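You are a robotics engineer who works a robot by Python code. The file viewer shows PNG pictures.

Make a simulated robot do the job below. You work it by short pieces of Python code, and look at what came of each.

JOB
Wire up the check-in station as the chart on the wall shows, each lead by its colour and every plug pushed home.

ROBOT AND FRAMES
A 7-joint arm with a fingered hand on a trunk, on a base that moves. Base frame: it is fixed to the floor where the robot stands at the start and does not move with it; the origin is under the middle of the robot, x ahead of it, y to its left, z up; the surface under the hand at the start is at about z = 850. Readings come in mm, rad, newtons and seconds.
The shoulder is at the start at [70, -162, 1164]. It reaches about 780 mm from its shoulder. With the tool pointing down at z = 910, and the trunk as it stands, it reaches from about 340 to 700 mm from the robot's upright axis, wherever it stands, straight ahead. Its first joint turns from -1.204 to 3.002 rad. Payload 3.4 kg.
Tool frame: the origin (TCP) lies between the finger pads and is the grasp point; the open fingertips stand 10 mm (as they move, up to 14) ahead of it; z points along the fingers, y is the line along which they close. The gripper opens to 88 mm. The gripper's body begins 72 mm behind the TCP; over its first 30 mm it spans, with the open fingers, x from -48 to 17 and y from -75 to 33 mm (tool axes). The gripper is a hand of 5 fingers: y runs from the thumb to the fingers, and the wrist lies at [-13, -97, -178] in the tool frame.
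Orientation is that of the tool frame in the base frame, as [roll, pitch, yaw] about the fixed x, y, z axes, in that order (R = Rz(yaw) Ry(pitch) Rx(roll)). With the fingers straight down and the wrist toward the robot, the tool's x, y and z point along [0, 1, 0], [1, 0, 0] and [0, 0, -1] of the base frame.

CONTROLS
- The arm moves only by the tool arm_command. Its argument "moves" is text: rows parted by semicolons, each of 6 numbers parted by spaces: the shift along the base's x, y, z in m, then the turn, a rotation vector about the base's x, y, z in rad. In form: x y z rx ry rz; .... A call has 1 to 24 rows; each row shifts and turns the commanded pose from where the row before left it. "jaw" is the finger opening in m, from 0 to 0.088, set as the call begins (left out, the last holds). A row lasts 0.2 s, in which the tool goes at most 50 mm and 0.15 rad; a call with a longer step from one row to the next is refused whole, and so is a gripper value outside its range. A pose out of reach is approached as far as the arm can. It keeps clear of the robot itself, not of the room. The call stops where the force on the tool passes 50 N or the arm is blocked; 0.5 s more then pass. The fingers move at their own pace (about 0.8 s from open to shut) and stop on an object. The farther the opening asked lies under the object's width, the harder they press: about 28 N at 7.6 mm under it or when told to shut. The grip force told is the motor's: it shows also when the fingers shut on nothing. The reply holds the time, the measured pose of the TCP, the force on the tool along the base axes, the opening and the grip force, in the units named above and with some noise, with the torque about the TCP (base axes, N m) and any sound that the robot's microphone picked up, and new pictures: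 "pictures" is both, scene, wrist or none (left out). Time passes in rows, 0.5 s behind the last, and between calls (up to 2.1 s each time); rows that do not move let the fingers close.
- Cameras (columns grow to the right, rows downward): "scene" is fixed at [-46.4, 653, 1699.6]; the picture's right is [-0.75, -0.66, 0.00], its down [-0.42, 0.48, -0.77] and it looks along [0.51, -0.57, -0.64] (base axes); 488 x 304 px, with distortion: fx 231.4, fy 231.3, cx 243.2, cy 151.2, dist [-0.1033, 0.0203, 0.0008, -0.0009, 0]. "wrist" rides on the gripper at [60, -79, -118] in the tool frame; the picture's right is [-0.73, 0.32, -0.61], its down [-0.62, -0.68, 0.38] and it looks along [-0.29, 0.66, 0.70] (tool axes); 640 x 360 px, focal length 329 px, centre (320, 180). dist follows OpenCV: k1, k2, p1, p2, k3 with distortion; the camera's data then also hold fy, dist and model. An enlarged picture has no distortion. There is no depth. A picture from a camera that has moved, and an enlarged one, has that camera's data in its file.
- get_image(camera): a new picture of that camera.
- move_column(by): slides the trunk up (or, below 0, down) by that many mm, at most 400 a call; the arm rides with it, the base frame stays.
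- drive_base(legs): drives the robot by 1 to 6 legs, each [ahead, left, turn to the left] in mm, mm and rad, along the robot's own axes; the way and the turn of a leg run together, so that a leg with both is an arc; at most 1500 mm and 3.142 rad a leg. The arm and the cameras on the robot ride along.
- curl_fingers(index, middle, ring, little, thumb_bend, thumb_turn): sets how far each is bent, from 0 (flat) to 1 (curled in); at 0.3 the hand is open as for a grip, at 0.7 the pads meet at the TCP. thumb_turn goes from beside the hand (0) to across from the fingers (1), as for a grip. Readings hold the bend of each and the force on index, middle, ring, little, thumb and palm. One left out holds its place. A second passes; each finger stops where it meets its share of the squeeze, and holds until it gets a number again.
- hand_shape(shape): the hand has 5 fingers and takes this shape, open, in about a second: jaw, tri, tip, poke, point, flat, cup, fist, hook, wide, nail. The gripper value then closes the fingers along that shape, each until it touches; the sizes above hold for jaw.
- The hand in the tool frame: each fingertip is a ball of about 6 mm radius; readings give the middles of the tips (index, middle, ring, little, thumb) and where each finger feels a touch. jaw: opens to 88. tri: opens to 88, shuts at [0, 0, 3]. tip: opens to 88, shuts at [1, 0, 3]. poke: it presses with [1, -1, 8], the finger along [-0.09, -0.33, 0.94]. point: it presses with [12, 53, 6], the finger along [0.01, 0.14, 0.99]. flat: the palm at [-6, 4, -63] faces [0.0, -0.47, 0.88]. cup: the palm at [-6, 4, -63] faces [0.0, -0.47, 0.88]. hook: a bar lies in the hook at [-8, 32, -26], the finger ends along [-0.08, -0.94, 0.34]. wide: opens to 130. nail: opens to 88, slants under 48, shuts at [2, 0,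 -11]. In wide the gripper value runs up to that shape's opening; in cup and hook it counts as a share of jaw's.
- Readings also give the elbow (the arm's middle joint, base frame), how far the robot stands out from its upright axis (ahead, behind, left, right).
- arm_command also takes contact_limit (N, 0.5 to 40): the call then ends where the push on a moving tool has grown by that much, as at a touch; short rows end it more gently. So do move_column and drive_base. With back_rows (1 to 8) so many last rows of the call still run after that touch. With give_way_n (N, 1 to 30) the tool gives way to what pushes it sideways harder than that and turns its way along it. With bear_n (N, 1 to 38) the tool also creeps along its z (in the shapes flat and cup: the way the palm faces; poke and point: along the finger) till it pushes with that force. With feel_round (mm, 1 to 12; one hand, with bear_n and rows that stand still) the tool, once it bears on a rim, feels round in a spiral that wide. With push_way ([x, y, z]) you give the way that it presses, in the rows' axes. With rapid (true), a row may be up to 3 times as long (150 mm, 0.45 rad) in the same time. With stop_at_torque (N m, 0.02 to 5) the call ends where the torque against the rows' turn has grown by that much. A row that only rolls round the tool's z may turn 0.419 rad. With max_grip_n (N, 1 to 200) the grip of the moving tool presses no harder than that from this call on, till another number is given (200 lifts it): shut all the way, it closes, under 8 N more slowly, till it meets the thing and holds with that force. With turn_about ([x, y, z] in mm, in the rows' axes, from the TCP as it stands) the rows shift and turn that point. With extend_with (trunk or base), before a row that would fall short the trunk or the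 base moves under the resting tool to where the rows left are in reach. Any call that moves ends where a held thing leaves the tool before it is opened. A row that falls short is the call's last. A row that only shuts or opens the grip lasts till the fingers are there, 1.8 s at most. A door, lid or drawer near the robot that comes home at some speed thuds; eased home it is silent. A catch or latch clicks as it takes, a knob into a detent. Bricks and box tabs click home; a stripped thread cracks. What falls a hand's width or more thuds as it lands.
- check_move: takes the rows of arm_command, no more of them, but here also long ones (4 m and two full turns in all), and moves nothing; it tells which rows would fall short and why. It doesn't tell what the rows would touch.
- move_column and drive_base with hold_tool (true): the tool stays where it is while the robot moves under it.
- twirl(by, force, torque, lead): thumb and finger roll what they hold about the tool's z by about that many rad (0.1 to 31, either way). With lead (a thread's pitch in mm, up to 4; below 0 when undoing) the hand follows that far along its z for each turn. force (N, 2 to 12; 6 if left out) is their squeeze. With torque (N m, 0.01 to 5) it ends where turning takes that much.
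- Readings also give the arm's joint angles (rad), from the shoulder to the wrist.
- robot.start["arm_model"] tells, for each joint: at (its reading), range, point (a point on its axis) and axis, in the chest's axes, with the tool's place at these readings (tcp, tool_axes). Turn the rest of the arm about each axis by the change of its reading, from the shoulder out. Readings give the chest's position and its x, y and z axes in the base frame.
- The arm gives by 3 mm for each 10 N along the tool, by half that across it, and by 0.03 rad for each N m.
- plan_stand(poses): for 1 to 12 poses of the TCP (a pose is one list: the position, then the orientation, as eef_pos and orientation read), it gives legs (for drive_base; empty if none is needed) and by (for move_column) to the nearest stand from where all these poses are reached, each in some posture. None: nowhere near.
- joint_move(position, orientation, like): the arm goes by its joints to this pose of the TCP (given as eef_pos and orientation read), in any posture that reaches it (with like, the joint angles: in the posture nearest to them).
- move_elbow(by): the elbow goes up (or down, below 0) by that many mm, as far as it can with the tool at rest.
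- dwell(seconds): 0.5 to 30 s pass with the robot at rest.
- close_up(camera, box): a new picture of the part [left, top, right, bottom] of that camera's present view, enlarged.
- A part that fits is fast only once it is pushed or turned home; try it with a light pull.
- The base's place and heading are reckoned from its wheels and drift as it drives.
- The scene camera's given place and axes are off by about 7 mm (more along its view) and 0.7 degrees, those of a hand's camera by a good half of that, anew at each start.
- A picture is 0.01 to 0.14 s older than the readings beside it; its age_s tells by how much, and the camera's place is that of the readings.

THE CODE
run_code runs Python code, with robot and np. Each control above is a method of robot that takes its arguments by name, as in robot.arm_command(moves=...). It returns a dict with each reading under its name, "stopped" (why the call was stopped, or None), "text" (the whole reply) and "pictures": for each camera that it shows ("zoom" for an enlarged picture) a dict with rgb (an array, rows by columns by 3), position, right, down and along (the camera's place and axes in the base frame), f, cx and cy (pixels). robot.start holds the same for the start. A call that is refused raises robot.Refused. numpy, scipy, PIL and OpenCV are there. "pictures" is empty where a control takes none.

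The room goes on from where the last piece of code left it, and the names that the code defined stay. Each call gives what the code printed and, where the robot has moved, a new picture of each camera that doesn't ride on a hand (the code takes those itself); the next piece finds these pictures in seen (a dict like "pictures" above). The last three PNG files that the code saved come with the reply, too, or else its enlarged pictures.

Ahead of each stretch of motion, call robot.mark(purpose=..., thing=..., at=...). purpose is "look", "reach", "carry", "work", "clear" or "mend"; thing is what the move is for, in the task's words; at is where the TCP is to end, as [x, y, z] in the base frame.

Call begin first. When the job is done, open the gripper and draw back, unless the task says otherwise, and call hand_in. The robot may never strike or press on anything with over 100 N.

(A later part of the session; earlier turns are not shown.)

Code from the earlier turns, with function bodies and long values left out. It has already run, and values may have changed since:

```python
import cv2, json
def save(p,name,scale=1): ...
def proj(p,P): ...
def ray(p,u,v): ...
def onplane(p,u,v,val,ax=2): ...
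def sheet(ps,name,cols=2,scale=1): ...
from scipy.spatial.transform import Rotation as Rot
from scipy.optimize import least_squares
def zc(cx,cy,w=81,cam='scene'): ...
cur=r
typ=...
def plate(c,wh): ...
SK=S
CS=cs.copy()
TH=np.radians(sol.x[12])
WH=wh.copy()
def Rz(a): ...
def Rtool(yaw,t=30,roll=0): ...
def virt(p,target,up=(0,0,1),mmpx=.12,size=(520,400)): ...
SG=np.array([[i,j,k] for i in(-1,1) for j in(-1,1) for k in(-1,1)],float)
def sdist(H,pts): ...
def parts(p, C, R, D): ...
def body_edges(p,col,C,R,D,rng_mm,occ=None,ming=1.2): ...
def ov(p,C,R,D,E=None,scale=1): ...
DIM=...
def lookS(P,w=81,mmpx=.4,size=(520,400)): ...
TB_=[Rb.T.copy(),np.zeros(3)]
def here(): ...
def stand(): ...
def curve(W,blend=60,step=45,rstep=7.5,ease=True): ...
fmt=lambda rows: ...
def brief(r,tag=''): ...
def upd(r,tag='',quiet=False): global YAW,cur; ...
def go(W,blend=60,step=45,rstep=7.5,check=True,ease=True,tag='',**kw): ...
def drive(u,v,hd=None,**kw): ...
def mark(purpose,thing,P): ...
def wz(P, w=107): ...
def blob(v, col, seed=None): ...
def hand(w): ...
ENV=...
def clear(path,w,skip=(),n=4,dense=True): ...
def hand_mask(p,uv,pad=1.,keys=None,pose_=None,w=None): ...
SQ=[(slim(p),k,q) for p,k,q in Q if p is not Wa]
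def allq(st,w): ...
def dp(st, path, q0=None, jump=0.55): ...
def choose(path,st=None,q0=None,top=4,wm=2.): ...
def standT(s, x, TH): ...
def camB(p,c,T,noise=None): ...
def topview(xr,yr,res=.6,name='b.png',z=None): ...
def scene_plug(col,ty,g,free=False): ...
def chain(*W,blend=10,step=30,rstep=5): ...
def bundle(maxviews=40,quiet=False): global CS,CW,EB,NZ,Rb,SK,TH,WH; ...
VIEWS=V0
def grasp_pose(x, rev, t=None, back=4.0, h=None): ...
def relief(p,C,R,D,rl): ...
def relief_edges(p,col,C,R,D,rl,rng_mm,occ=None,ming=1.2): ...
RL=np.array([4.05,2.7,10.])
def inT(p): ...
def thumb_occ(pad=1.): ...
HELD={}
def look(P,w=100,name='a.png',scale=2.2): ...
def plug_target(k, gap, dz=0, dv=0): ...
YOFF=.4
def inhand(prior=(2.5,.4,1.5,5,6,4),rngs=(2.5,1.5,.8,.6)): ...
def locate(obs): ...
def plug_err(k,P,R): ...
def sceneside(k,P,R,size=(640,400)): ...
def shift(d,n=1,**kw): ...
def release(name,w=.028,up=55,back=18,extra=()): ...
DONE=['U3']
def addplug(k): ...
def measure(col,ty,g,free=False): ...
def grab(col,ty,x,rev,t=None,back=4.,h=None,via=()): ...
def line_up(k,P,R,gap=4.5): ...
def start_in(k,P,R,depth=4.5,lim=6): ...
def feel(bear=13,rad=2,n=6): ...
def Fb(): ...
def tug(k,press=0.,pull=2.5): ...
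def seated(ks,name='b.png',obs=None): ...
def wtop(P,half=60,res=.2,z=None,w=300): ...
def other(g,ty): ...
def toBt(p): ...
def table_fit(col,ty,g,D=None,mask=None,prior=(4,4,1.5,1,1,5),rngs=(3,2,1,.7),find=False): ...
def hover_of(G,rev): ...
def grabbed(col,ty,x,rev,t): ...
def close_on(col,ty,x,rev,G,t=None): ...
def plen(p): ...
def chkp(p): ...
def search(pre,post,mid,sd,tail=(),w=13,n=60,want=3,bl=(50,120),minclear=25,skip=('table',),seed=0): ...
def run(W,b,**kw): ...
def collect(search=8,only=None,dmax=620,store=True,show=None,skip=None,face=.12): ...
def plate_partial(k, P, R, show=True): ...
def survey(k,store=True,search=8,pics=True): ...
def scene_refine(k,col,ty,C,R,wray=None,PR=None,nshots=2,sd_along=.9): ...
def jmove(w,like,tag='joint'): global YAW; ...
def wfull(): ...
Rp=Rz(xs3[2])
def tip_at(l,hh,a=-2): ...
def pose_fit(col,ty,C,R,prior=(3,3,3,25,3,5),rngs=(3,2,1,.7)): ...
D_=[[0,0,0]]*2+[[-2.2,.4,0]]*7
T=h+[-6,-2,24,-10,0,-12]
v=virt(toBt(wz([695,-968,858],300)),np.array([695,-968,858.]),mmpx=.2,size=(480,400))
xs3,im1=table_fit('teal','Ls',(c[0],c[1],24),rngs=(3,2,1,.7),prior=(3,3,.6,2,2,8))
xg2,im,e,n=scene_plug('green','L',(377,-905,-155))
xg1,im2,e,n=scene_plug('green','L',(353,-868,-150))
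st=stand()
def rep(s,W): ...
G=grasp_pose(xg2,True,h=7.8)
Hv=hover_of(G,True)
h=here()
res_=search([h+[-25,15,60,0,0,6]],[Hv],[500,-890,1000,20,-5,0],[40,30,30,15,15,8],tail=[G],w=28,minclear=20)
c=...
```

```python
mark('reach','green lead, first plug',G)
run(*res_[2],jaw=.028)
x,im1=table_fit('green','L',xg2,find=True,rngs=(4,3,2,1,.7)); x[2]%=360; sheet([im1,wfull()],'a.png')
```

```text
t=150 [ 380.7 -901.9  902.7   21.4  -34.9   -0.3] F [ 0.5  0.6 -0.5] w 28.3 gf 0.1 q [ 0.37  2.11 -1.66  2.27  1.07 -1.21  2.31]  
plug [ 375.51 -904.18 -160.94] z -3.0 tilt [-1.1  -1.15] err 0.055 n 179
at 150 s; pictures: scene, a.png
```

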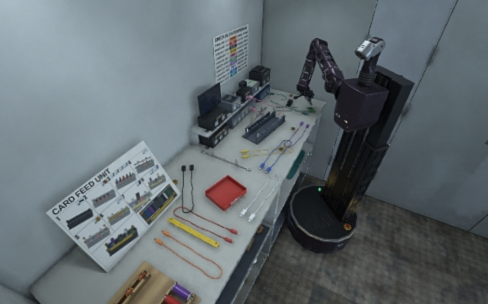

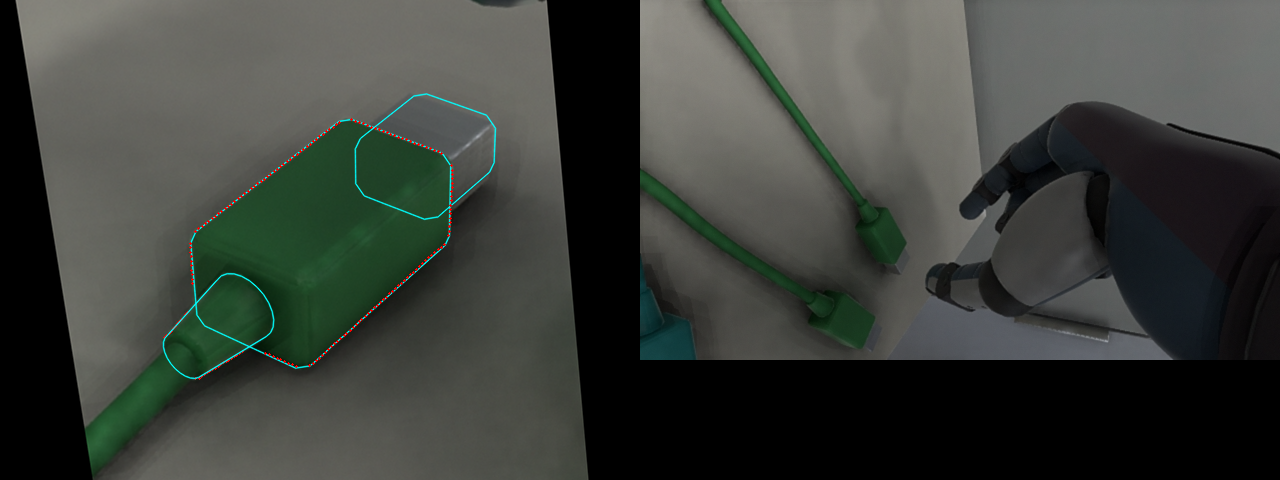

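```python
def grab(col,ty,x,rev,t=None,back=4.,up=1.3,feel_table=True):
    G=grasp_pose(x,rev,t,back,9.2); h0=here(); G[3]+=360*round((h0[3]-G[3])/360)
    via=[G+np.r_[Rz(G[3])@[-6,0,13],0,0,0]] if not rev else []
    go(via+[G],blend=8,step=14,tag='down')
    e=(G-here())[:3]
    if 'touch' not in cur:
        r=shift([e[0]*.8,e[1]*.8,-5],5,contact_limit=1.8); e=(G-here())[:3]
        if not r['stopped'] and 'touch' not in r: print('no bench felt')
    print('bench felt at TCP z %.1f'%here()[2],cur.get('touch'))
    if np.linalg.norm(e[:2])>4.5: raise RuntimeError('off')
    rows=[np.r_[TB_[0].T@np.array([e[0]*.6,e[1]*.6,up+max(0,cur['ft_force'][2])*.25])/1000,0,0,0]]
    upd(robot.arm_command(moves=fmt(rows)),'ease')
    if 'touch' in cur: shift([0,0,.8])
    r=upd(robot.arm_command(moves=fmt([np.zeros(6)]*3),jaw=0.0,max_grip_n=GRIP),'grip'); print(cur['fingertips'][0],cur['fingertips'][4])
    if r['grip_width']<6: raise RuntimeError('missed')
    grabbed(col,ty,x[:3],rev,G[4]); inhand(); return inhand()
GRIP=18
x,im1=table_fit('green','L',x,prior=(4,4,.5,1,1,5)); x[2]%=360
im=grab('green','L',x,True); sheet([im],'a.png',1)
```

```text
plug [ 376.09 -903.32 -160.81] z -2.3 tilt [-1.11 -0.91] err 0.055 n 178
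down t=151 [ 382.2 -899.6  863.1   19.2  -35.1   -0. ] F [-0.3  0.3  0. ] w 28.3 gf 0.0 q [ 0.37  1.96 -1.7   2.18  1.07 -1.19  2.38]  
 t=152 [ 381.1 -900.4  861.6   19.2  -35.1   -0. ] F [0.2 0.9 0.4] w 28.3 gf 0.1 q [ 0.37  1.96 -1.7   2.17  1.07 -1.19  2.38] stopped in row 4: the force on the tool changed by as much as was asked; the commanded pose now lies on the row's line, as far along as the tool got stopped in row 4: the force on the tool changed by as much as was asked; the commanded pose now lies on the row's line, as far along as the tool got
bench felt at TCP z 861.6 None
ease t=153 [ 381.  -900.5  862.6   19.2  -35.1   -0. ] F [ 0.  -0.4 -0.2] w 28.3 gf 0.0 q [ 0.37  1.96 -1.7   2.17  1.07 -1.19  2.38]  
grip t=155 [ 380.8 -900.4  862.7   19.2  -35.1   -0. ] F [-0.2 -0.3 -0.2] w 10.0 gf 18.2 q [ 0.37  1.96 -1.7   2.17  1.07 -1.19  2.38]  mean force: [0.05, 0.03, 0.15] | touch: [[-0.3, 7.8, 3.1], -, -, -, [0.3, -7.7, 2.5]]
[0.6, 10.7, 3.0] [-0.1, -10.9, 1.9]
in hand: ball [-2.99 -0.14  2.85] rpy [-3.52 -0.29  0.19] scale -0.4 sd [0.57 0.36 0.29 0.67 0.62 0.81] err 0.042 n 95
in hand: ball [-2.86 -0.04  2.75] rpy [-4.12 -0.13  0.42] scale -0.3 sd [0.56 0.36 0.26 0.69 0.61 0.87] err 0.032 n 94
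at 155 s; pictures: scene, a.png
```

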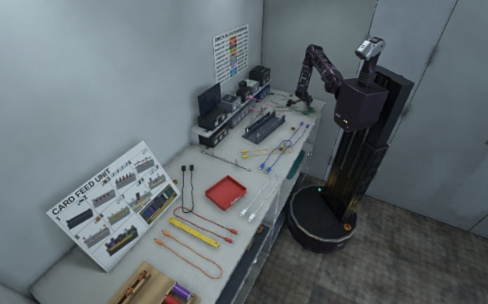

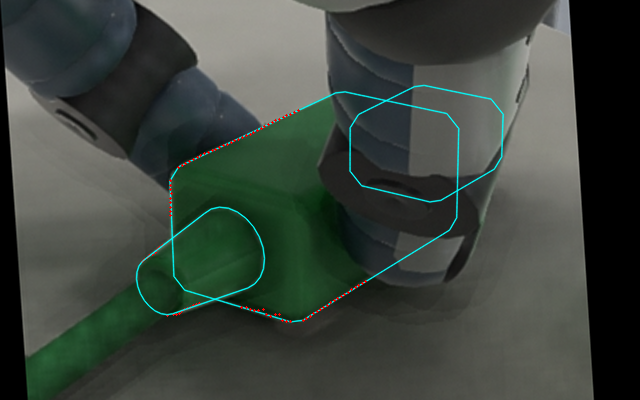

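```python
Hv=plug_target('L1',16,36); A=plug_target('L1',4); B=plug_target('L1',-14); h=here(); print(Hv)
res_=search([h+[15,0,100,0,0,0]],[Hv],[540,-840,1040,100,-35,0],[50,40,35,25,20,15],tail=[A,B],n=120)
if not res_:
    q,m,el=allq(stand(),h+[30,0,150,0,0,0]); i=np.argmin(np.abs(q-cur['joint angles']).max(1)); print(q[i],m[i]); c=choose(chain(Hv+[-30,0,60,0,0,0],Hv,A,B),q0=q[i],top=6)
```

```text
[ 691.18 -841.93  916.92  179.57  -34.85   -4.12]
ok 1039 [[554.0, -833.0, 960.0, 107.0, -29.0, -3.0]]
ok 1042 [[515.0, -876.0, 1021.0, 83.0, -37.0, -0.0]]
ok 1042 [[523.0, -843.0, 1038.0, 105.0, -34.0, 2.0]]
tried 15 8s
at 155 s; pictures: scene
```

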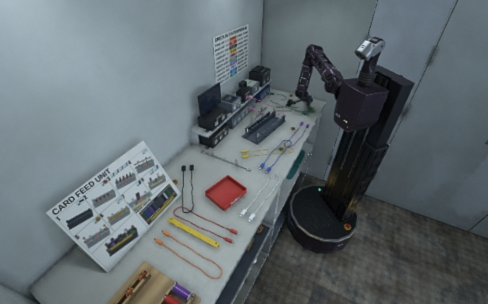

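```python
mark('carry','green lead, first plug',A)
run(*res_[2]); inhand(); P,R=survey('L1'); print(cur['fingertips'][0],cur['fingertips'][4]); topview((280,760),(-1080,-560),.7,name='a.png');
```

```text
t=161 [ 690.2 -841.6  916.   179.4  -34.7   -4.1] F [ 0.7 -0.4  0.3] w 10.8 gf 18.6 q [ 0.76  1.86 -1.87  1.08  0.52  0.97  0.24]  touch: [[-0.4, 7.7, 2.5], -, -, -, [1.0, -7.6, 2.1]]
in hand: ball [-2.57 -0.11  2.66] rpy [-4.23 -0.54 -2.09] scale -0.0 sd [0.56 0.36 0.25 0.69 0.64 0.99] err 0.035 n 99
in hand: ball [-2.53 -0.02  2.58] rpy [-4.2  -1.   -2.67] scale -0.1 sd [0.54 0.37 0.24 0.72 0.75 1.15] err 0.040 n 100
plates ['cP', 'cV', 'U1', 'cL', 'L1', 'nL']
hand by picture - by reading [ 0.95 -0.78 -1.3 ] [-0.03 -0.08  0.23] rms 1.5
nose - socket [-16.39  -2.14  34.28] plug rpy [-0.1  -0.64 -3.08]
[0.6, 10.7, 3.0] [-0.1, -10.9, 1.9]
at 161 s; pictures: scene, b.png, a.png
```

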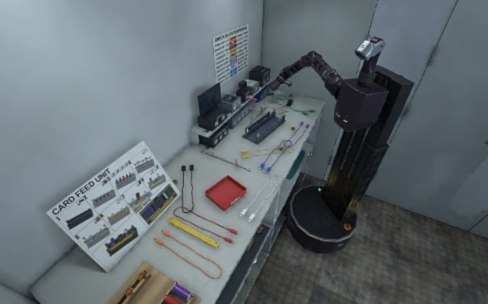

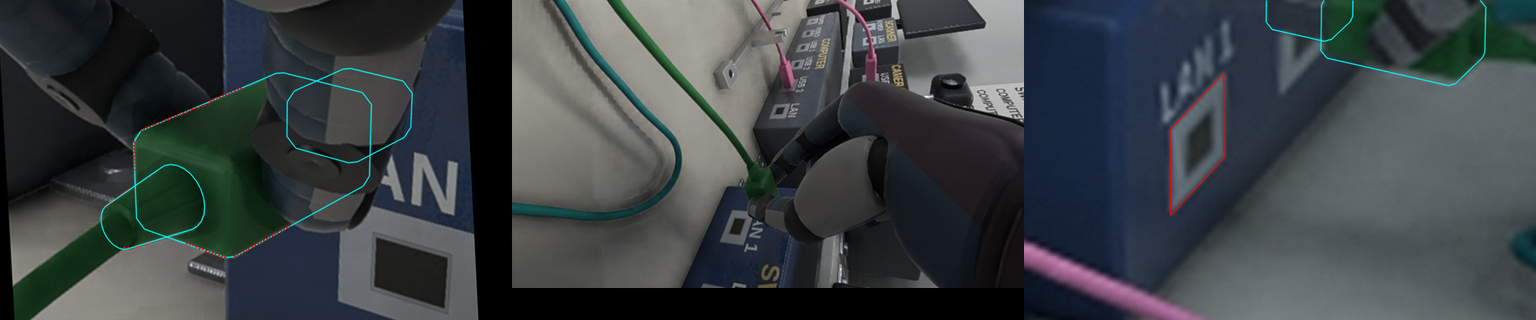

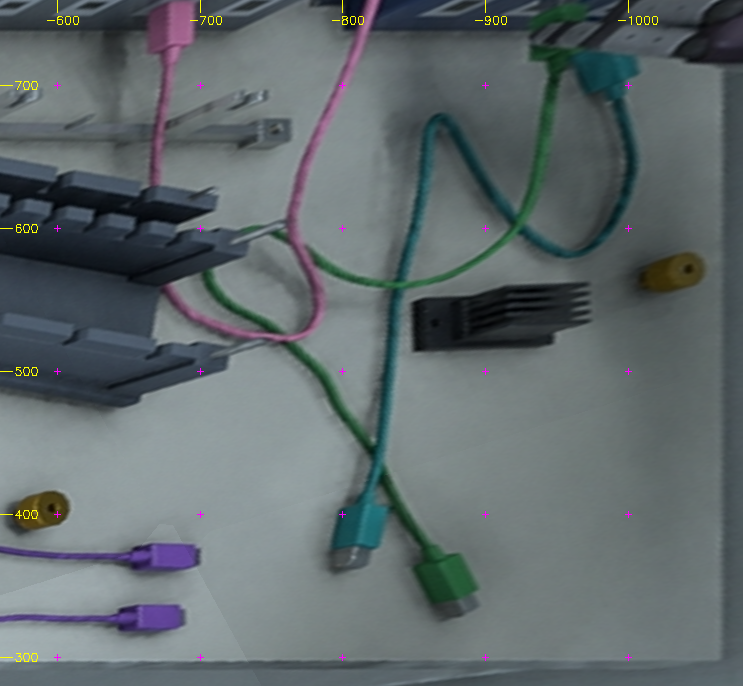

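```python
bundle(quiet=True)
SB=np.array([0,.3,.5])
def scene_view(k):
    v=lookS(SK[k]-[20,0,0],40,.2,(480,300)); p,_,q=[o for o in SQ if o[1]==k][0]; pb=camB(p,CS,standT(0,np.zeros(3),TH)); o_,d_=ray(pb,*q.mean(0)); o2,d2=ray(pb,*proj(pb,plate(SK[k],WH)).mean(0))
    v['position']=v['position']+(d2-d_)*np.linalg.norm(SK[k]-o_)-SB; return v
def joint_fit(k,P,R,use_scene=True):
    col,ty=HELD['col'],HELD['ty']; D=np.array(DIM[ty],float); C0,R0=HELD['C'].copy(),HELD['R'].copy()
    f=inT(wfull()); uv=proj(f,C0+(SG*[27,10,6])@R0.T); c=(uv.min(0)+uv.max(0))/2; ext=np.ptp(uv,axis=0)
    v=virt(inT(zc(c[0],c[1],max(107,ext[0]*1.15,ext[1]*1.15*16/9),'wrist')),C0,up=R0[:,2],mmpx=.1,size=(640,400)); sv=scene_view(k)
    ft=np.array(cur['fingertips']); ball=(ft[0]+ft[4])/2+[0,YOFF,0]; w=max(0,(ft[0][1]-6)*2)
    oc=lambda p,uv:hand_mask(p,uv,1.5,('index','itip','curl') if HELD['rev'] else ('thumb','ttip'),(P,R),w)
    mk=lambda x:(C0+R0@x[:3],R0@Rot.from_rotvec(np.radians(x[3:6])).as_matrix(),D*(1+x[6]/100))
    def ms(x): C,Rr,Dd=mk(x); return P+R@C+x[8:11],R@Rr,np.r_[D[:3]+2*x[7],D[3:]]
    x=np.zeros(11)
    for rg in (1.,.6):
        E=body_edges(v,col,*mk(x),rg,thumb_occ()); E2=relief_edges(v,col,*mk(x),RL,rg,thumb_occ()); E3=body_edges(sv,col,*ms(x),rg+1.2,oc,.35) if use_scene else np.zeros((0,2))
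        def f_(x):
            b,_,_,s=parts(v,*mk(x)); e=np.r_[sdist(b[0],E)-b[1],sdist(relief(v,*mk(x),RL*(1+x[6]/100)),E2)]/s; e=np.sign(e)*.12*np.sqrt(np.log1p((e/.12)**2))
            b,_,_,s=parts(sv,*ms(x)); g=(sdist(b[0],E3)-b[1])/s; g=np.sign(g)*.35*np.sqrt(np.log1p((g/.35)**2)); C,Rr,_=mk(x)
            return np.r_[e/.2,g/.7,(C-ball)@Rr[:,1]/.5,x[:3]/3,x[3:6]/4,x[6]/1.2,x[7]/.25,x[8:]/.3]
        so_=least_squares(f_,x); x=so_.x
    HELD['C'],HELD['R'],_=mk(x); dP=x[8:11]*.6
    print('joint: change',x[:6],'scale %.1f grow %.2f'%(x[6],x[7]),'dP',dP,'n',len(E)+len(E2),len(E3))
    return P+dP,R,ov(v,*mk(x),np.vstack([E,E2])),cv2.resize(np.clip(ov(sv,*ms(x),E3)*1.3,0,255).astype(np.uint8),(640,400))
def survey(k,store=True,search=8,pics=True,scene=True):
    im=inhand(); obs=collect(search=search,store=store); P,R=locate(obs); im2=wfull()
    if not HELD['rev'] and k not in [o[1] for o in obs]:
        P,R,im2=plate_partial(k,P,R); im2=cv2.resize(im2,None,fx=.5,fy=.5,interpolation=cv2.INTER_AREA)
    e,Rp=plug_err(k,P,R); ims=[im,im2]
    if scene and abs(e[2])<8:
        P,R,im,im3=joint_fit(k,P,R); plug_err(k,P,R); ims=[im,im2,im3]
    ft=cur['fingertips']; print('tips',ft[0],ft[4])
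    if pics: sheet(ims,'b.png',3,.8)
    return P,R
inhand(); P,R=locate(VIEWS[-1]['obs']); plug_err('L1',P,R)
P,R=line_up('L1',P,R)
```

```text
CW [-1.96  1.55 -2.08 -0.43 -2.57  6.46] sd [0.47 0.25 0.53 0.82 0.45 0.55] WH [27.15 19.17] EB [-0.02 -0.13] stand [-4.83  4.1  -3.17] rms [0.5, 0.3, 0.4, 0.3, 0.3, 0.3, 0.5, 0.4, 0.3, 0.2, 0.4, 0.4, 0.5, 0.4, 0.3]
in hand: ball [-2.32 -0.04  2.35] rpy [-4.06 -0.74 -2.36] scale -0.5 sd [0.51 0.37 0.25 0.68 0.6  0.9 ] err 0.044 n 101
hand by picture - by reading [-0.32 -1.84 -0.81] [-0.08 -0.12  0.18] rms 0.2
nose - socket [-17.8   -2.54  34.87] plug rpy [-0.02 -0.43 -2.75]
line up t=162 [ 705.1 -841.6  882.   182.5  -34.4   -4. ] F [ 0.6 -0.2 -0.6] w 9.7 gf 17.3 q [ 0.78  1.68 -2.03  0.83  0.64  1.12  0.21]  touch: [[1.0, 7.9, 3.1], -, -, -, [2.4, -8.3, 2.7]]
in hand: ball [-3.12 -0.01  2.54] rpy [-1.26 -0.62 -4.16] scale -0.7 sd [0.51 0.37 0.25 0.65 0.6  0.91] err 0.031 n 103
plates ['cP', 'cV', 'U1', 'cL', 'nP', 'nL']
hand by picture - by reading [ 0.09 -0.5  -0.43] [-0.09  0.01 -0.02] rms 0.2
nose - socket [-2.5  -1.26  0.11] plug rpy [ 2.63  0.23 -1.7 ]
joint: change [ 0.16  0.33 -0.23  0.35  0.58  0.81] scale -0.7 grow -0.11 dP [-0.01  0.02 -0.05] n 101 55
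nose - socket [-2.33 -0.5  -0.41] plug rpy [ 2.99  0.79 -0.87]
tips [0.6, 10.7, 3.0] [1.8, -10.8, 2.0]
at 162 s; pictures: scene, b.png
```

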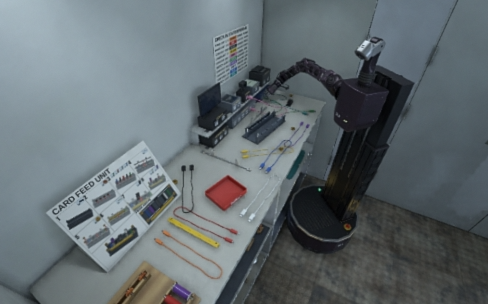

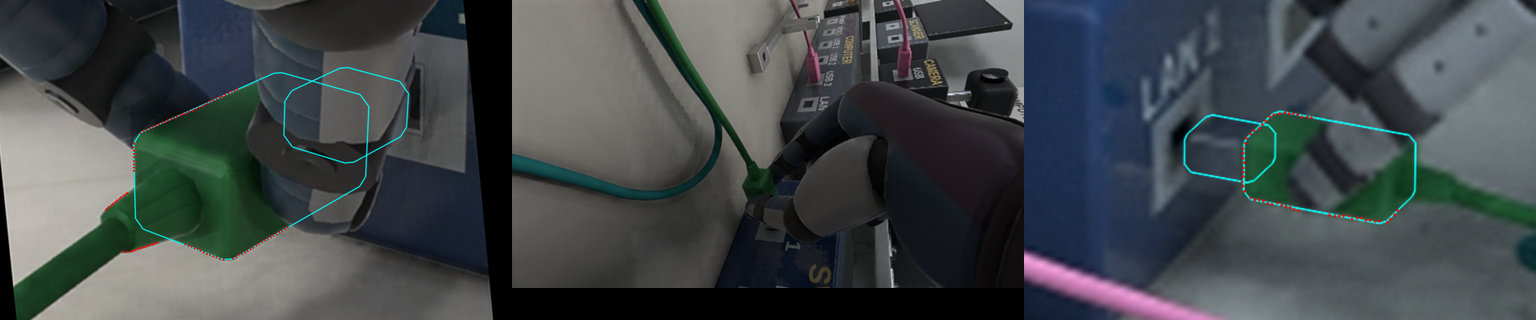

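```python
P,R=start_in('L1',P,R,depth=5,lim=7)
```

```text
nose - socket [-2.33 -0.5  -0.41] plug rpy [ 2.99  0.79 -0.87]
start t=164 [ 711.5 -841.2  880.7  183.3  -35.    -1.1] F [-3.8 -0.1  1. ] w 9.8 gf 18.1 q [ 0.78  1.68 -1.98  0.84  0.56  1.06  0.21]  touch: [[1.3, 8.4, 2.6], -, -, -, [1.4, -8.3, 1.6]]
in hand: ball [-2.95 -0.17  2.64] rpy [-1.53 -1.54 -5.57] scale -0.4 sd [0.52 0.37 0.27 0.72 0.77 1.11] err 0.032 n 106
plates ['cP', 'cV', 'U1', 'cL', 'nP', 'nL']
hand by picture - by reading [-0.25 -0.16  0.48] [-0.06 -0.16  0.02] rms 0.3
nose - socket [ 3.45 -0.94  0.65] plug rpy [-0.43 -1.68 -2.3 ]
joint: change [-0.08  0.19 -0.13  0.57  0.99  1.38] scale -0.5 grow -0.11 dP [-0.03  0.03 -0.07] n 103 52
nose - socket [ 3.38 -0.05 -0.05] plug rpy [ 0.14 -0.69 -0.91]
tips [0.6, 10.7, 3.0] [1.8, -10.8, 2.0]
at 163 s; pictures: scene, b.png
```

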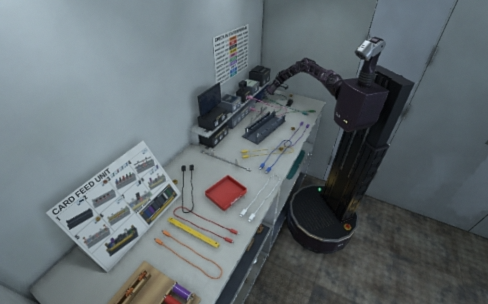

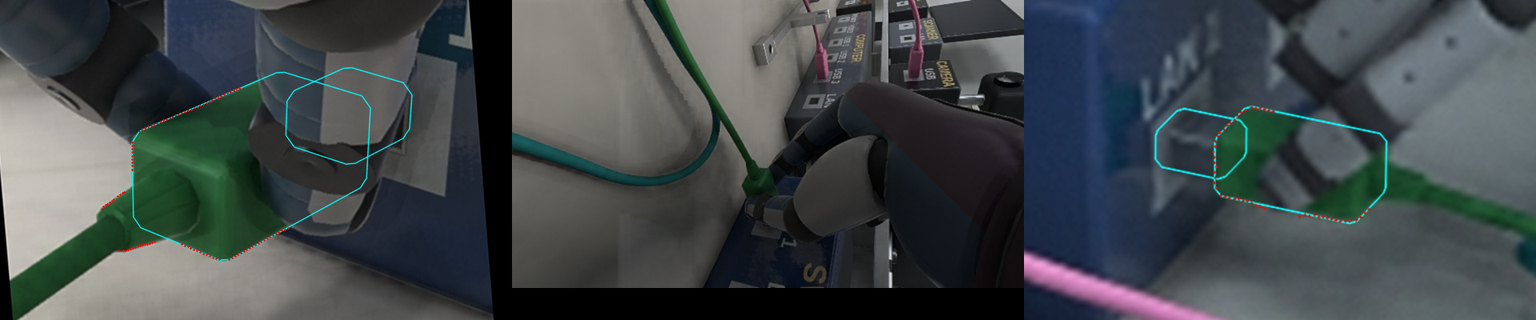

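```python
def push(k,P,R,extra=4.5,lim=15):
    e,Rp=plug_err(k,P,R); d=DIM[HELD['ty']][4]-.3-e[0]+extra; n=max(3,int(d/1.4))
    shift([d,0,0],n,contact_limit=lim); return survey(k,store=False,search=5)
P,R=push('L1',P,R)
```

```text
nose - socket [ 3.38 -0.05 -0.05] plug rpy [ 0.14 -0.69 -0.91]
 t=166 [ 720.9 -841.5  882.8  183.3  -35.    -1.2] F [-11.2   0.2   0. ] w 10.4 gf 17.9 q [ 0.77  1.62 -2.    0.71  0.58  1.12  0.26]  touch: [[0.4, 7.4, 3.0], -, -, -, [2.1, -8.4, 2.0]] | heard: snap
in hand: ball [-1.43 -0.05  2.46] rpy [-1.18  1.03 -3.56] scale -0.3 sd [0.49 0.37 0.26 0.62 0.57 0.83] err 0.029 n 107
plates ['cV', 'U1', 'cL', 'nP']
hand by picture - by reading [ 0.77 -0.19 -0.86] [-0.09  0.03  0.07] rms 0.3
nose - socket [12.27 -0.21 -0.07] plug rpy [-0.1   1.09 -0.15]
joint: change [ 0.18  0.15 -0.12 -0.05  0.11  0.1 ] scale -0.1 grow -0.11 dP [-0.04  0.03 -0.08] n 105 50
nose - socket [12.41  0.02 -0.33] plug rpy [-0.14  1.2  -0.05]
tips [0.9, 10.7, 3.3] [1.8, -10.8, 2.0]
at 166 s; pictures: scene, b.png
```

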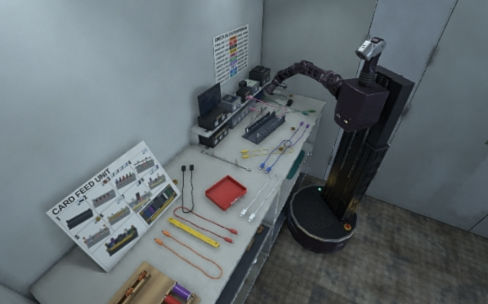

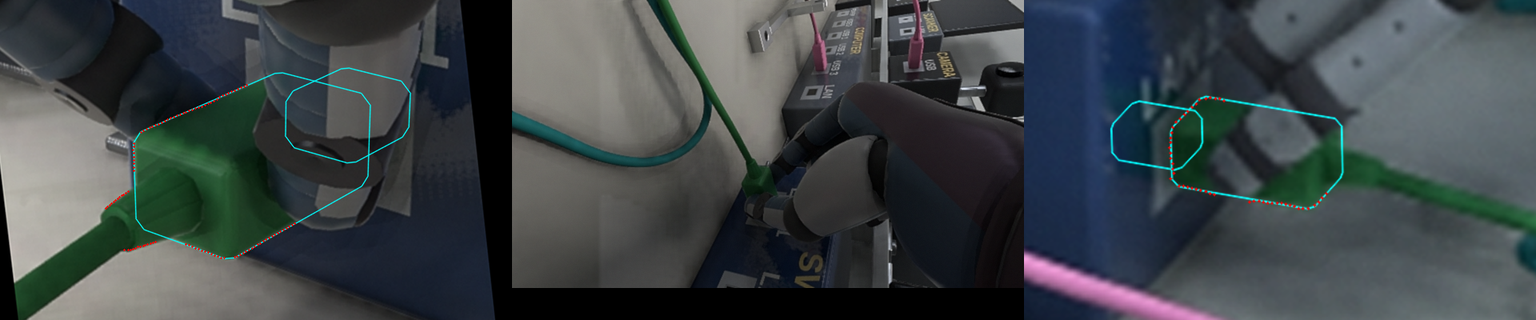

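```python
def finish(k,name,up=45,back=25,w=.028,press=0.):
    e=tug(k,press=press,pull=3.)
    if e[0]<DIM[typ[k]][4]-1.8: print('NOT HOLDING',e); raise RuntimeError('pulled out')
    release(name,w,up,back); DONE.append(k); addplug(k)
    ims=seated([k]); sheet(ims+[lookS(SK[k]-[18,0,0],40,.16,(520,380))],'b.png',2,.8)
finish('L1','green lead, first plug')
xt2,im,e,n=scene_plug('teal','L',(388,-803,165)); print(xt2); topview((280,760),(-1080,-560),.7,name='a.png');
```

```text
pull t=167 [ 717.9 -839.5  880.9  183.1  -35.3   -1.2] F [ 3.5 -2.3 -0.8] w 10.4 gf 18.1 q [ 0.77  1.66 -1.97  0.8   0.57  1.08  0.22]  touch: [[0.8, 8.0, 3.4], -, -, -, [0.6, -8.2, 1.8]]
in hand: ball [-2.92  0.03  2.28] rpy [-2.72  0.22 -2.85] scale -0.2 sd [0.52 0.37 0.25 0.63 0.58 0.84] err 0.033 n 98
plates ['cP', 'cV', 'U1', 'cL', 'nP', 'nL']
hand by picture - by reading [ 0.98 -1.97 -0.1 ] [-0.08  0.01  0.04] rms 0.4
nose - socket [12.24 -0.1  -0.  ] plug rpy [-1.64 -0.08  0.25]
joint: change [ 0.32  0.25 -0.16  0.11 -0.02  0.02] scale 0.1 grow -0.11 dP [-0.01  0.03 -0.06] n 100 50
nose - socket [12.55  0.18 -0.22] plug rpy [-1.53 -0.1   0.27]
tips [0.4, 11.2, 3.4] [-0.2, -11.8, 2.6]
nose - socket [12.55  0.18 -0.22] plug rpy [-1.53 -0.1   0.27]
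release t=170 [ 691.  -839.7  926.3  183.3  -35.2   -1.1] F [0.  0.2 0.3] w 29.6 gf 0.1 q [ 0.75  1.88 -1.8   1.09  0.4   0.96  0.27]  
plates ['cP', 'cV', 'U1', 'U2', 'cL', 'nP', 'nL']
hand by picture - by reading [ 0.51 -1.35  0.18] [-0.07 -0.02 -0.11] rms 0.7
L1 body front - plate [-0.08  0.15 -0.28] rpy [-1.91 -0.37  0.55] err 0.037 n 154
[ 389.   -802.14  161.23]
at 170 s; pictures: scene, b.png, a.png
```

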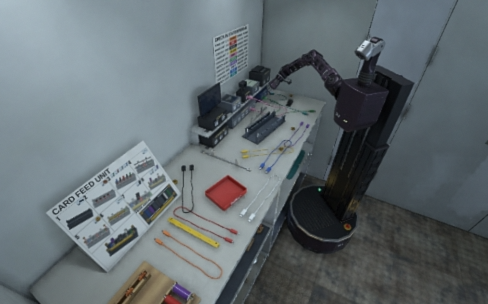

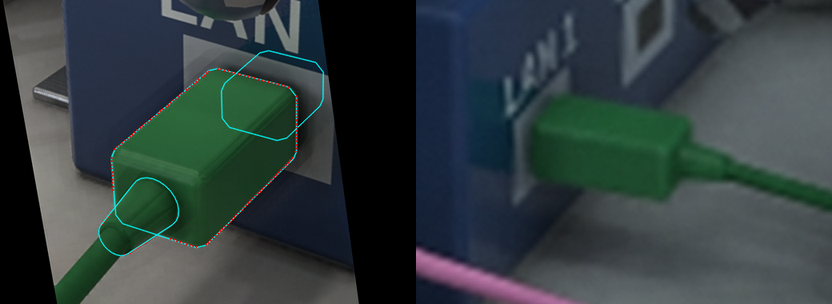

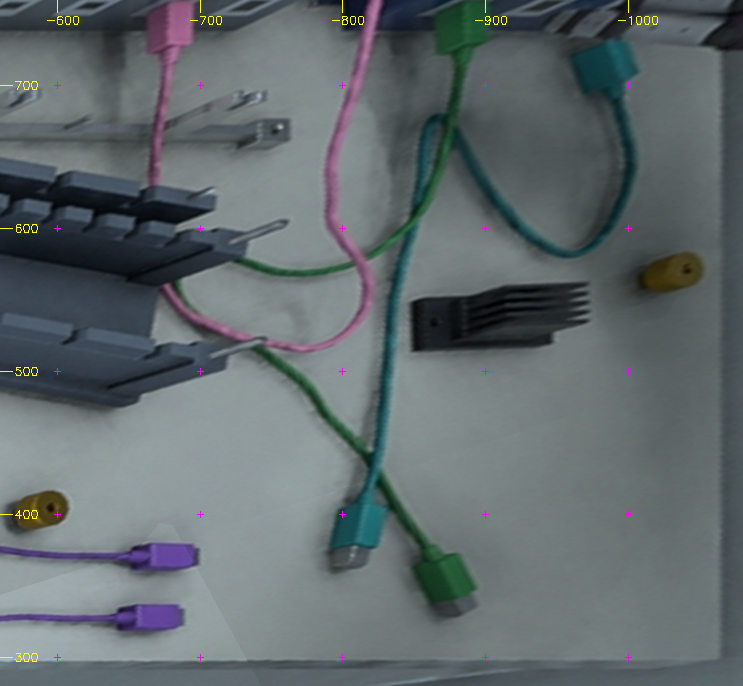

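```python
import inspect, time
names=[k for k,v in globals().items() if callable(v) and getattr(v,'__module__',None) in (None,'__main__', globals().get('__name__')) and hasattr(v,'__code__')]
import dis
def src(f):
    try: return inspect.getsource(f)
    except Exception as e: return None
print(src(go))
print(go.__code__.co_filename)
```

```text
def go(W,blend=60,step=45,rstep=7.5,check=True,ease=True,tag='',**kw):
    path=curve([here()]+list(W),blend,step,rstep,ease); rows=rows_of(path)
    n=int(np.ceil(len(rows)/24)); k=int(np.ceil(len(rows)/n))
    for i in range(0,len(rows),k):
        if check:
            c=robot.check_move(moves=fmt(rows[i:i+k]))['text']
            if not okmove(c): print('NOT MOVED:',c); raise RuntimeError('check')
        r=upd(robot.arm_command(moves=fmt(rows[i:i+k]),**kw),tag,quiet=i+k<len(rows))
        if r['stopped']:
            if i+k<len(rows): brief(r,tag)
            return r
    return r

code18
at 170 s; pictures: none, as the robot has not moved
```

```python
im=topview((280,800),(-1080,-100),res=.7,name='b.png')
print(here(),stand(),cur['joint angles'])
for k,v in ENV.items(): print(k,v[0].round(),v[1].round())
print({k:v.round(1).tolist() for k,v in SK.items()})
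save(robot.get_image(camera='scene')['pictures']['scene'],'a.png',2.5)
```

```text
[ 691.   -839.67  926.3   183.32  -35.24   -1.1 ] (np.float64(50.27539896091434), np.float64(-559.1356436450803), np.float64(47.59805654063899), 1183.7) [0.754, 1.88, -1.801, 1.091, 0.396, 0.965, 0.272]
table [593. -84. 837.] [302. 988.  15.]
pu [ 792. -262.  888.] [54. 86. 36.]
comp [ 792. -566.  888.] [ 54. 168.  36.]
switch [ 792. -902.  888.] [54. 92. 36.]
shelf [ 810. -591.  946.] [ 66. 445.   4.]
upper [ 805. -517.  986.] [ 51. 309.  36.]
printer [ 815. -941. 1008.] [61. 80. 58.]
monitor [ 811. -288. 1092.] [15. 98. 70.]
camhead [ 798. -624. 1054.] [28. 28. 32.]
wall [  196. -1134.  1177.] [ 700.   62. 1175.]
back [ 936.  -96. 1602.] [  60. 1000.  750.]
frame [ 559. -501.  876.] [ 60. 163.  24.]
pinA [ 618. -358.  888.] [ 3.  3. 36.]
pinB [ 570. -644.  888.] [ 3.  3. 36.]
pinC [ 542. -346.  888.] [ 3.  3. 36.]
pinD [ 494. -632.  888.] [ 3.  3. 36.]
pinE [ 632. -396.  882.] [ 2.  2. 30.]
pinF [ 594. -621.  882.] [ 2.  2. 30.]
rail1 [ 621. -123.  856.] [154.   4.   4.]
r1f1 [ 547. -123.  874.] [10.  3. 22.]
r1f2 [ 695. -123.  874.] [10.  3. 22.]
tray [501.  76. 868.] [75. 70. 16.]
sink [ 531. -896.  868.] [18. 50. 16.]
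nut1 [ 386. -351.  859.] [11. 11.  7.]
nut2 [ 393. -578.  859.] [11. 11.  7.]
nut3 [  561. -1018.   859.] [11. 11.  7.]
nut4 [753. 137. 859.] [11. 11.  7.]
ybar [513. 309. 856.] [128.  10.   4.]
poster [778. 366. 982.] [ 98. 198. 130.]
partsboard [463. 650. 877.] [132. 154.  25.]
rail [ 664. -596.  856.] [  4. 154.   4.]
fork1 [ 665. -523.  874.] [ 3. 10. 22.]
fork2 [ 664. -670.  874.] [ 3. 10. 22.]
rpin [ 664. -596.  862.] [ 2.  2. 10.]
plugU3 [ 718. -645.  877.] [20.  9.  6.]
plugcam [ 735. -624.  973.] [20.  9.  6.]
plugL1 [ 719. -841.  876.] [20.  9.  6.]
{'19V': [738.8, -209.6, 876.2], '12V': [738.8, -261.7, 876.2], '5V': [738.8, -313.7, 876.2], 'cP': [738.8, -426.8, 876.2], 'cV': [738.8, -480.9, 876.2], 'U1': [738.8, -534.9, 876.2], 'U2': [738.8, -589.0, 876.2], 'U3': [738.8, -643.0, 876.2], 'cL': [738.8, -697.0, 876.2], 'L1': [738.9, -841.1, 876.1], 'L2': [738.9, -897.2, 876.1], 'L3': [738.9, -953.4, 876.1], 'sP': [754.8, -250.7, 972.3], 'sV': [754.8, -322.7, 972.3], 'nP': [754.7, -454.9, 972.3], 'nL': [754.7, -508.9, 972.3], 'cam': [754.8, -622.0, 972.3], 'pad': [754.8, -757.2, 972.3], 'pU': [754.9, -901.4, 972.3], 'pL': [754.9, -973.3, 972.3]}
at 170 s; pictures: b.png, a.png
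```

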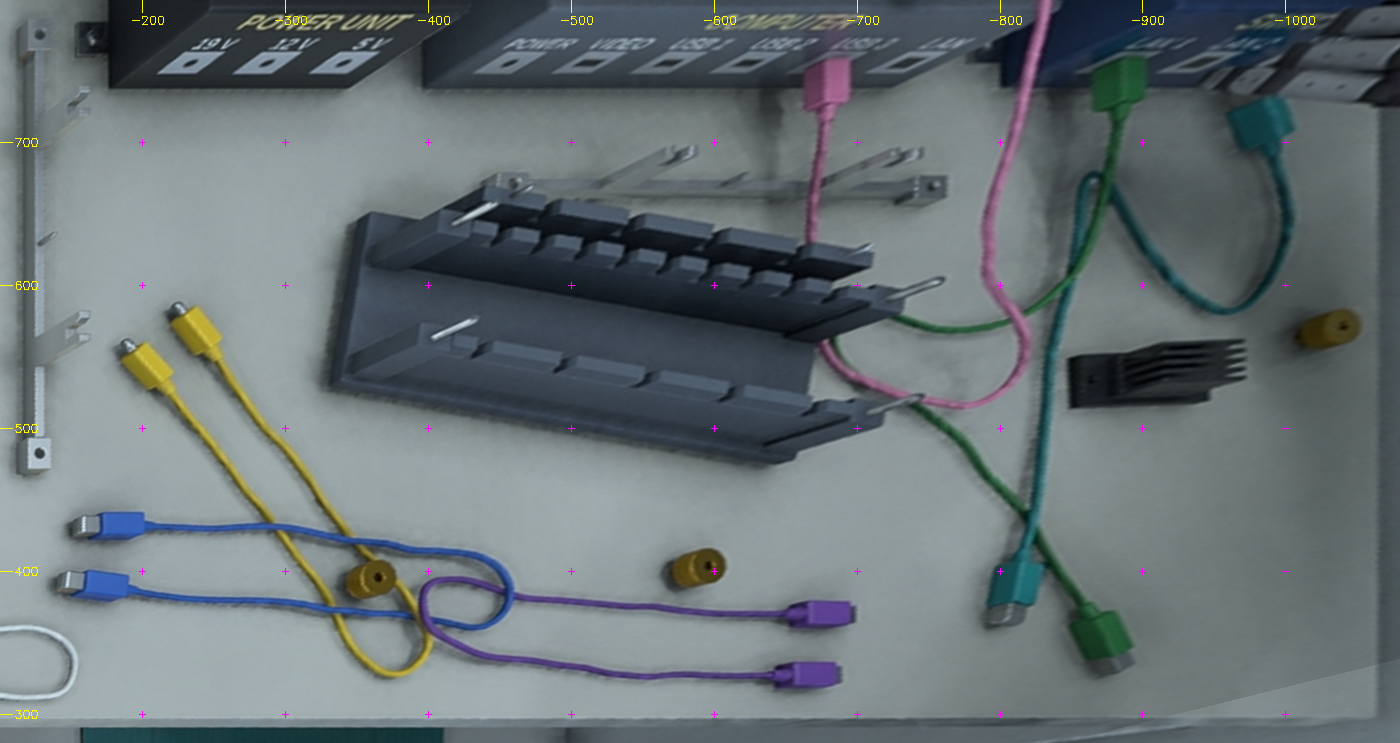

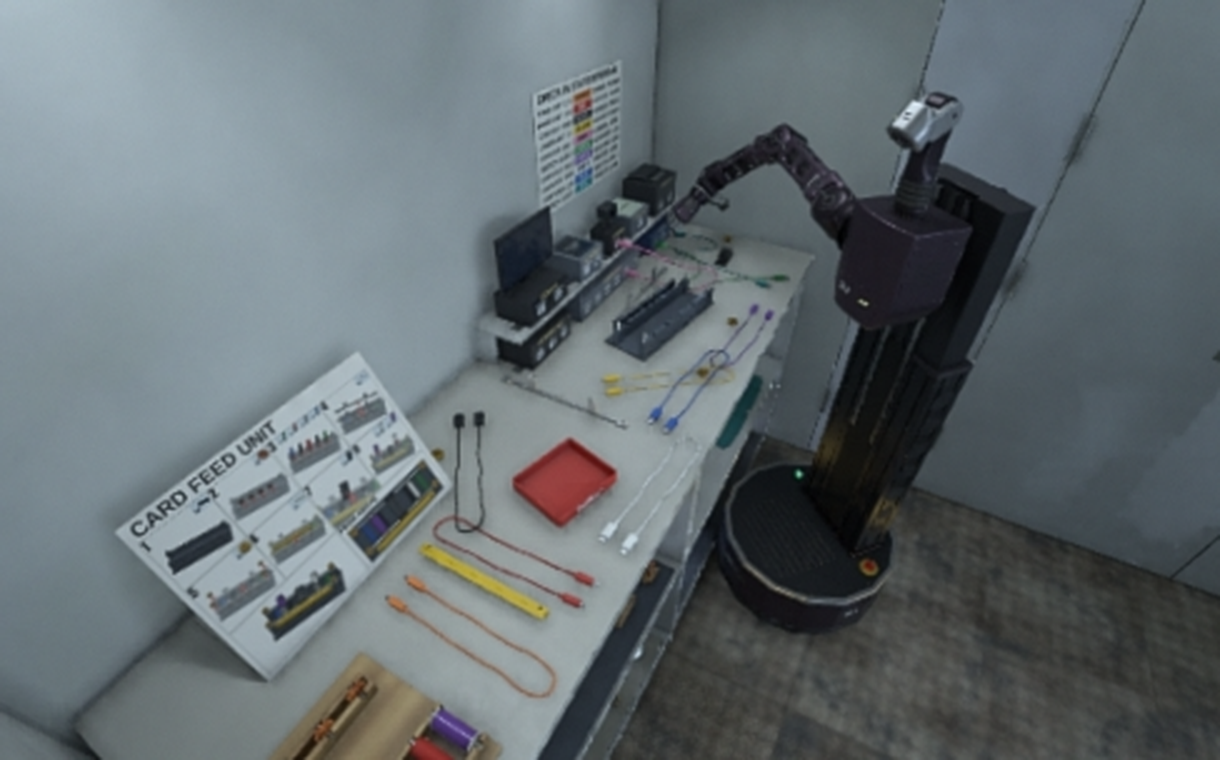

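```python
p=look([600,-880,860],90,'a.png',2.4)
save(wfull(),'b.png',2)
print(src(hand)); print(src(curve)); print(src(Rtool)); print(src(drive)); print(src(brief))
```

```text
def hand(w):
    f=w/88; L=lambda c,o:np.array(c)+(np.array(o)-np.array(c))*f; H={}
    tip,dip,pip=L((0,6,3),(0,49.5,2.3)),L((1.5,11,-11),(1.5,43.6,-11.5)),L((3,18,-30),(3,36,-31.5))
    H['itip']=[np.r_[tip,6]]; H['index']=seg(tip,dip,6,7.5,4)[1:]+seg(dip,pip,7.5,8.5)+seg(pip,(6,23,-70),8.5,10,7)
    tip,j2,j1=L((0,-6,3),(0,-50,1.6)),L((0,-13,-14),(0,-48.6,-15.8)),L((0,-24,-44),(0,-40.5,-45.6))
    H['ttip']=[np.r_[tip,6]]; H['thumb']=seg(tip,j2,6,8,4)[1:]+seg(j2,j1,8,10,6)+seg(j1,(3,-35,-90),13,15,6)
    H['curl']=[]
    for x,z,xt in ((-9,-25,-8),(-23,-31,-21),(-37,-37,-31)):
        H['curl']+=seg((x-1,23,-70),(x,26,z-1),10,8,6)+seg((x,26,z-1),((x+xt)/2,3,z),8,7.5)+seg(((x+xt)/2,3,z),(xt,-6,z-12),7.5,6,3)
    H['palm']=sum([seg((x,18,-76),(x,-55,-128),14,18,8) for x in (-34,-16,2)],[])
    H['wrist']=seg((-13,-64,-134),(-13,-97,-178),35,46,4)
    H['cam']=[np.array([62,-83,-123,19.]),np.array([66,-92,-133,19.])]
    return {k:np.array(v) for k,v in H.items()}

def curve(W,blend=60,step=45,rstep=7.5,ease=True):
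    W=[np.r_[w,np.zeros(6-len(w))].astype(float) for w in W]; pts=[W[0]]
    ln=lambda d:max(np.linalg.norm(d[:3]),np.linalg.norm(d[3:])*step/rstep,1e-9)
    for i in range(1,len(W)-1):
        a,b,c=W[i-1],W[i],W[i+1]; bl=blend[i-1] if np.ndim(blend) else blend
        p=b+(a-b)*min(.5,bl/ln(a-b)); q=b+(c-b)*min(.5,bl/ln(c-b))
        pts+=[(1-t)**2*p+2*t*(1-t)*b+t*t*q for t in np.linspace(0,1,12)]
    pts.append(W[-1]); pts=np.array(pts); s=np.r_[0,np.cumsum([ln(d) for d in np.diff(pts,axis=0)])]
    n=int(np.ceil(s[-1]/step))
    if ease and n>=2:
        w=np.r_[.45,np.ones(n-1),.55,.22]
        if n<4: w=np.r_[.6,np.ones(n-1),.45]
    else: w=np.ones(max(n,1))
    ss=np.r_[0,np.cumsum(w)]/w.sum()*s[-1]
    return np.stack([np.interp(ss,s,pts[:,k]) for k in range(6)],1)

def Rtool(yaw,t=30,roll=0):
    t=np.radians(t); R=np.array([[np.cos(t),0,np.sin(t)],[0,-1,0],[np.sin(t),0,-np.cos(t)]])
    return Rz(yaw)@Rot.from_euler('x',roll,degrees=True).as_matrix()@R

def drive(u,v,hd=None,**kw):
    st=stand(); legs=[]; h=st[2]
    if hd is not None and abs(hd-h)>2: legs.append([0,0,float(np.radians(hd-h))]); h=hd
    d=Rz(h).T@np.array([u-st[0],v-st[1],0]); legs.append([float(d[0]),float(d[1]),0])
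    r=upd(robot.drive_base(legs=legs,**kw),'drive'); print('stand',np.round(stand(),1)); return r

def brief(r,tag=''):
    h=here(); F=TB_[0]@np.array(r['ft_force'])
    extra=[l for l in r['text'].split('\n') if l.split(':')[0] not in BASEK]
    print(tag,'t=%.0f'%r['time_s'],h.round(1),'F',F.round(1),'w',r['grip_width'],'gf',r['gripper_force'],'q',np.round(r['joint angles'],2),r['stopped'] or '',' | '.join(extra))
at 170 s; pictures: a.png, b.png
```

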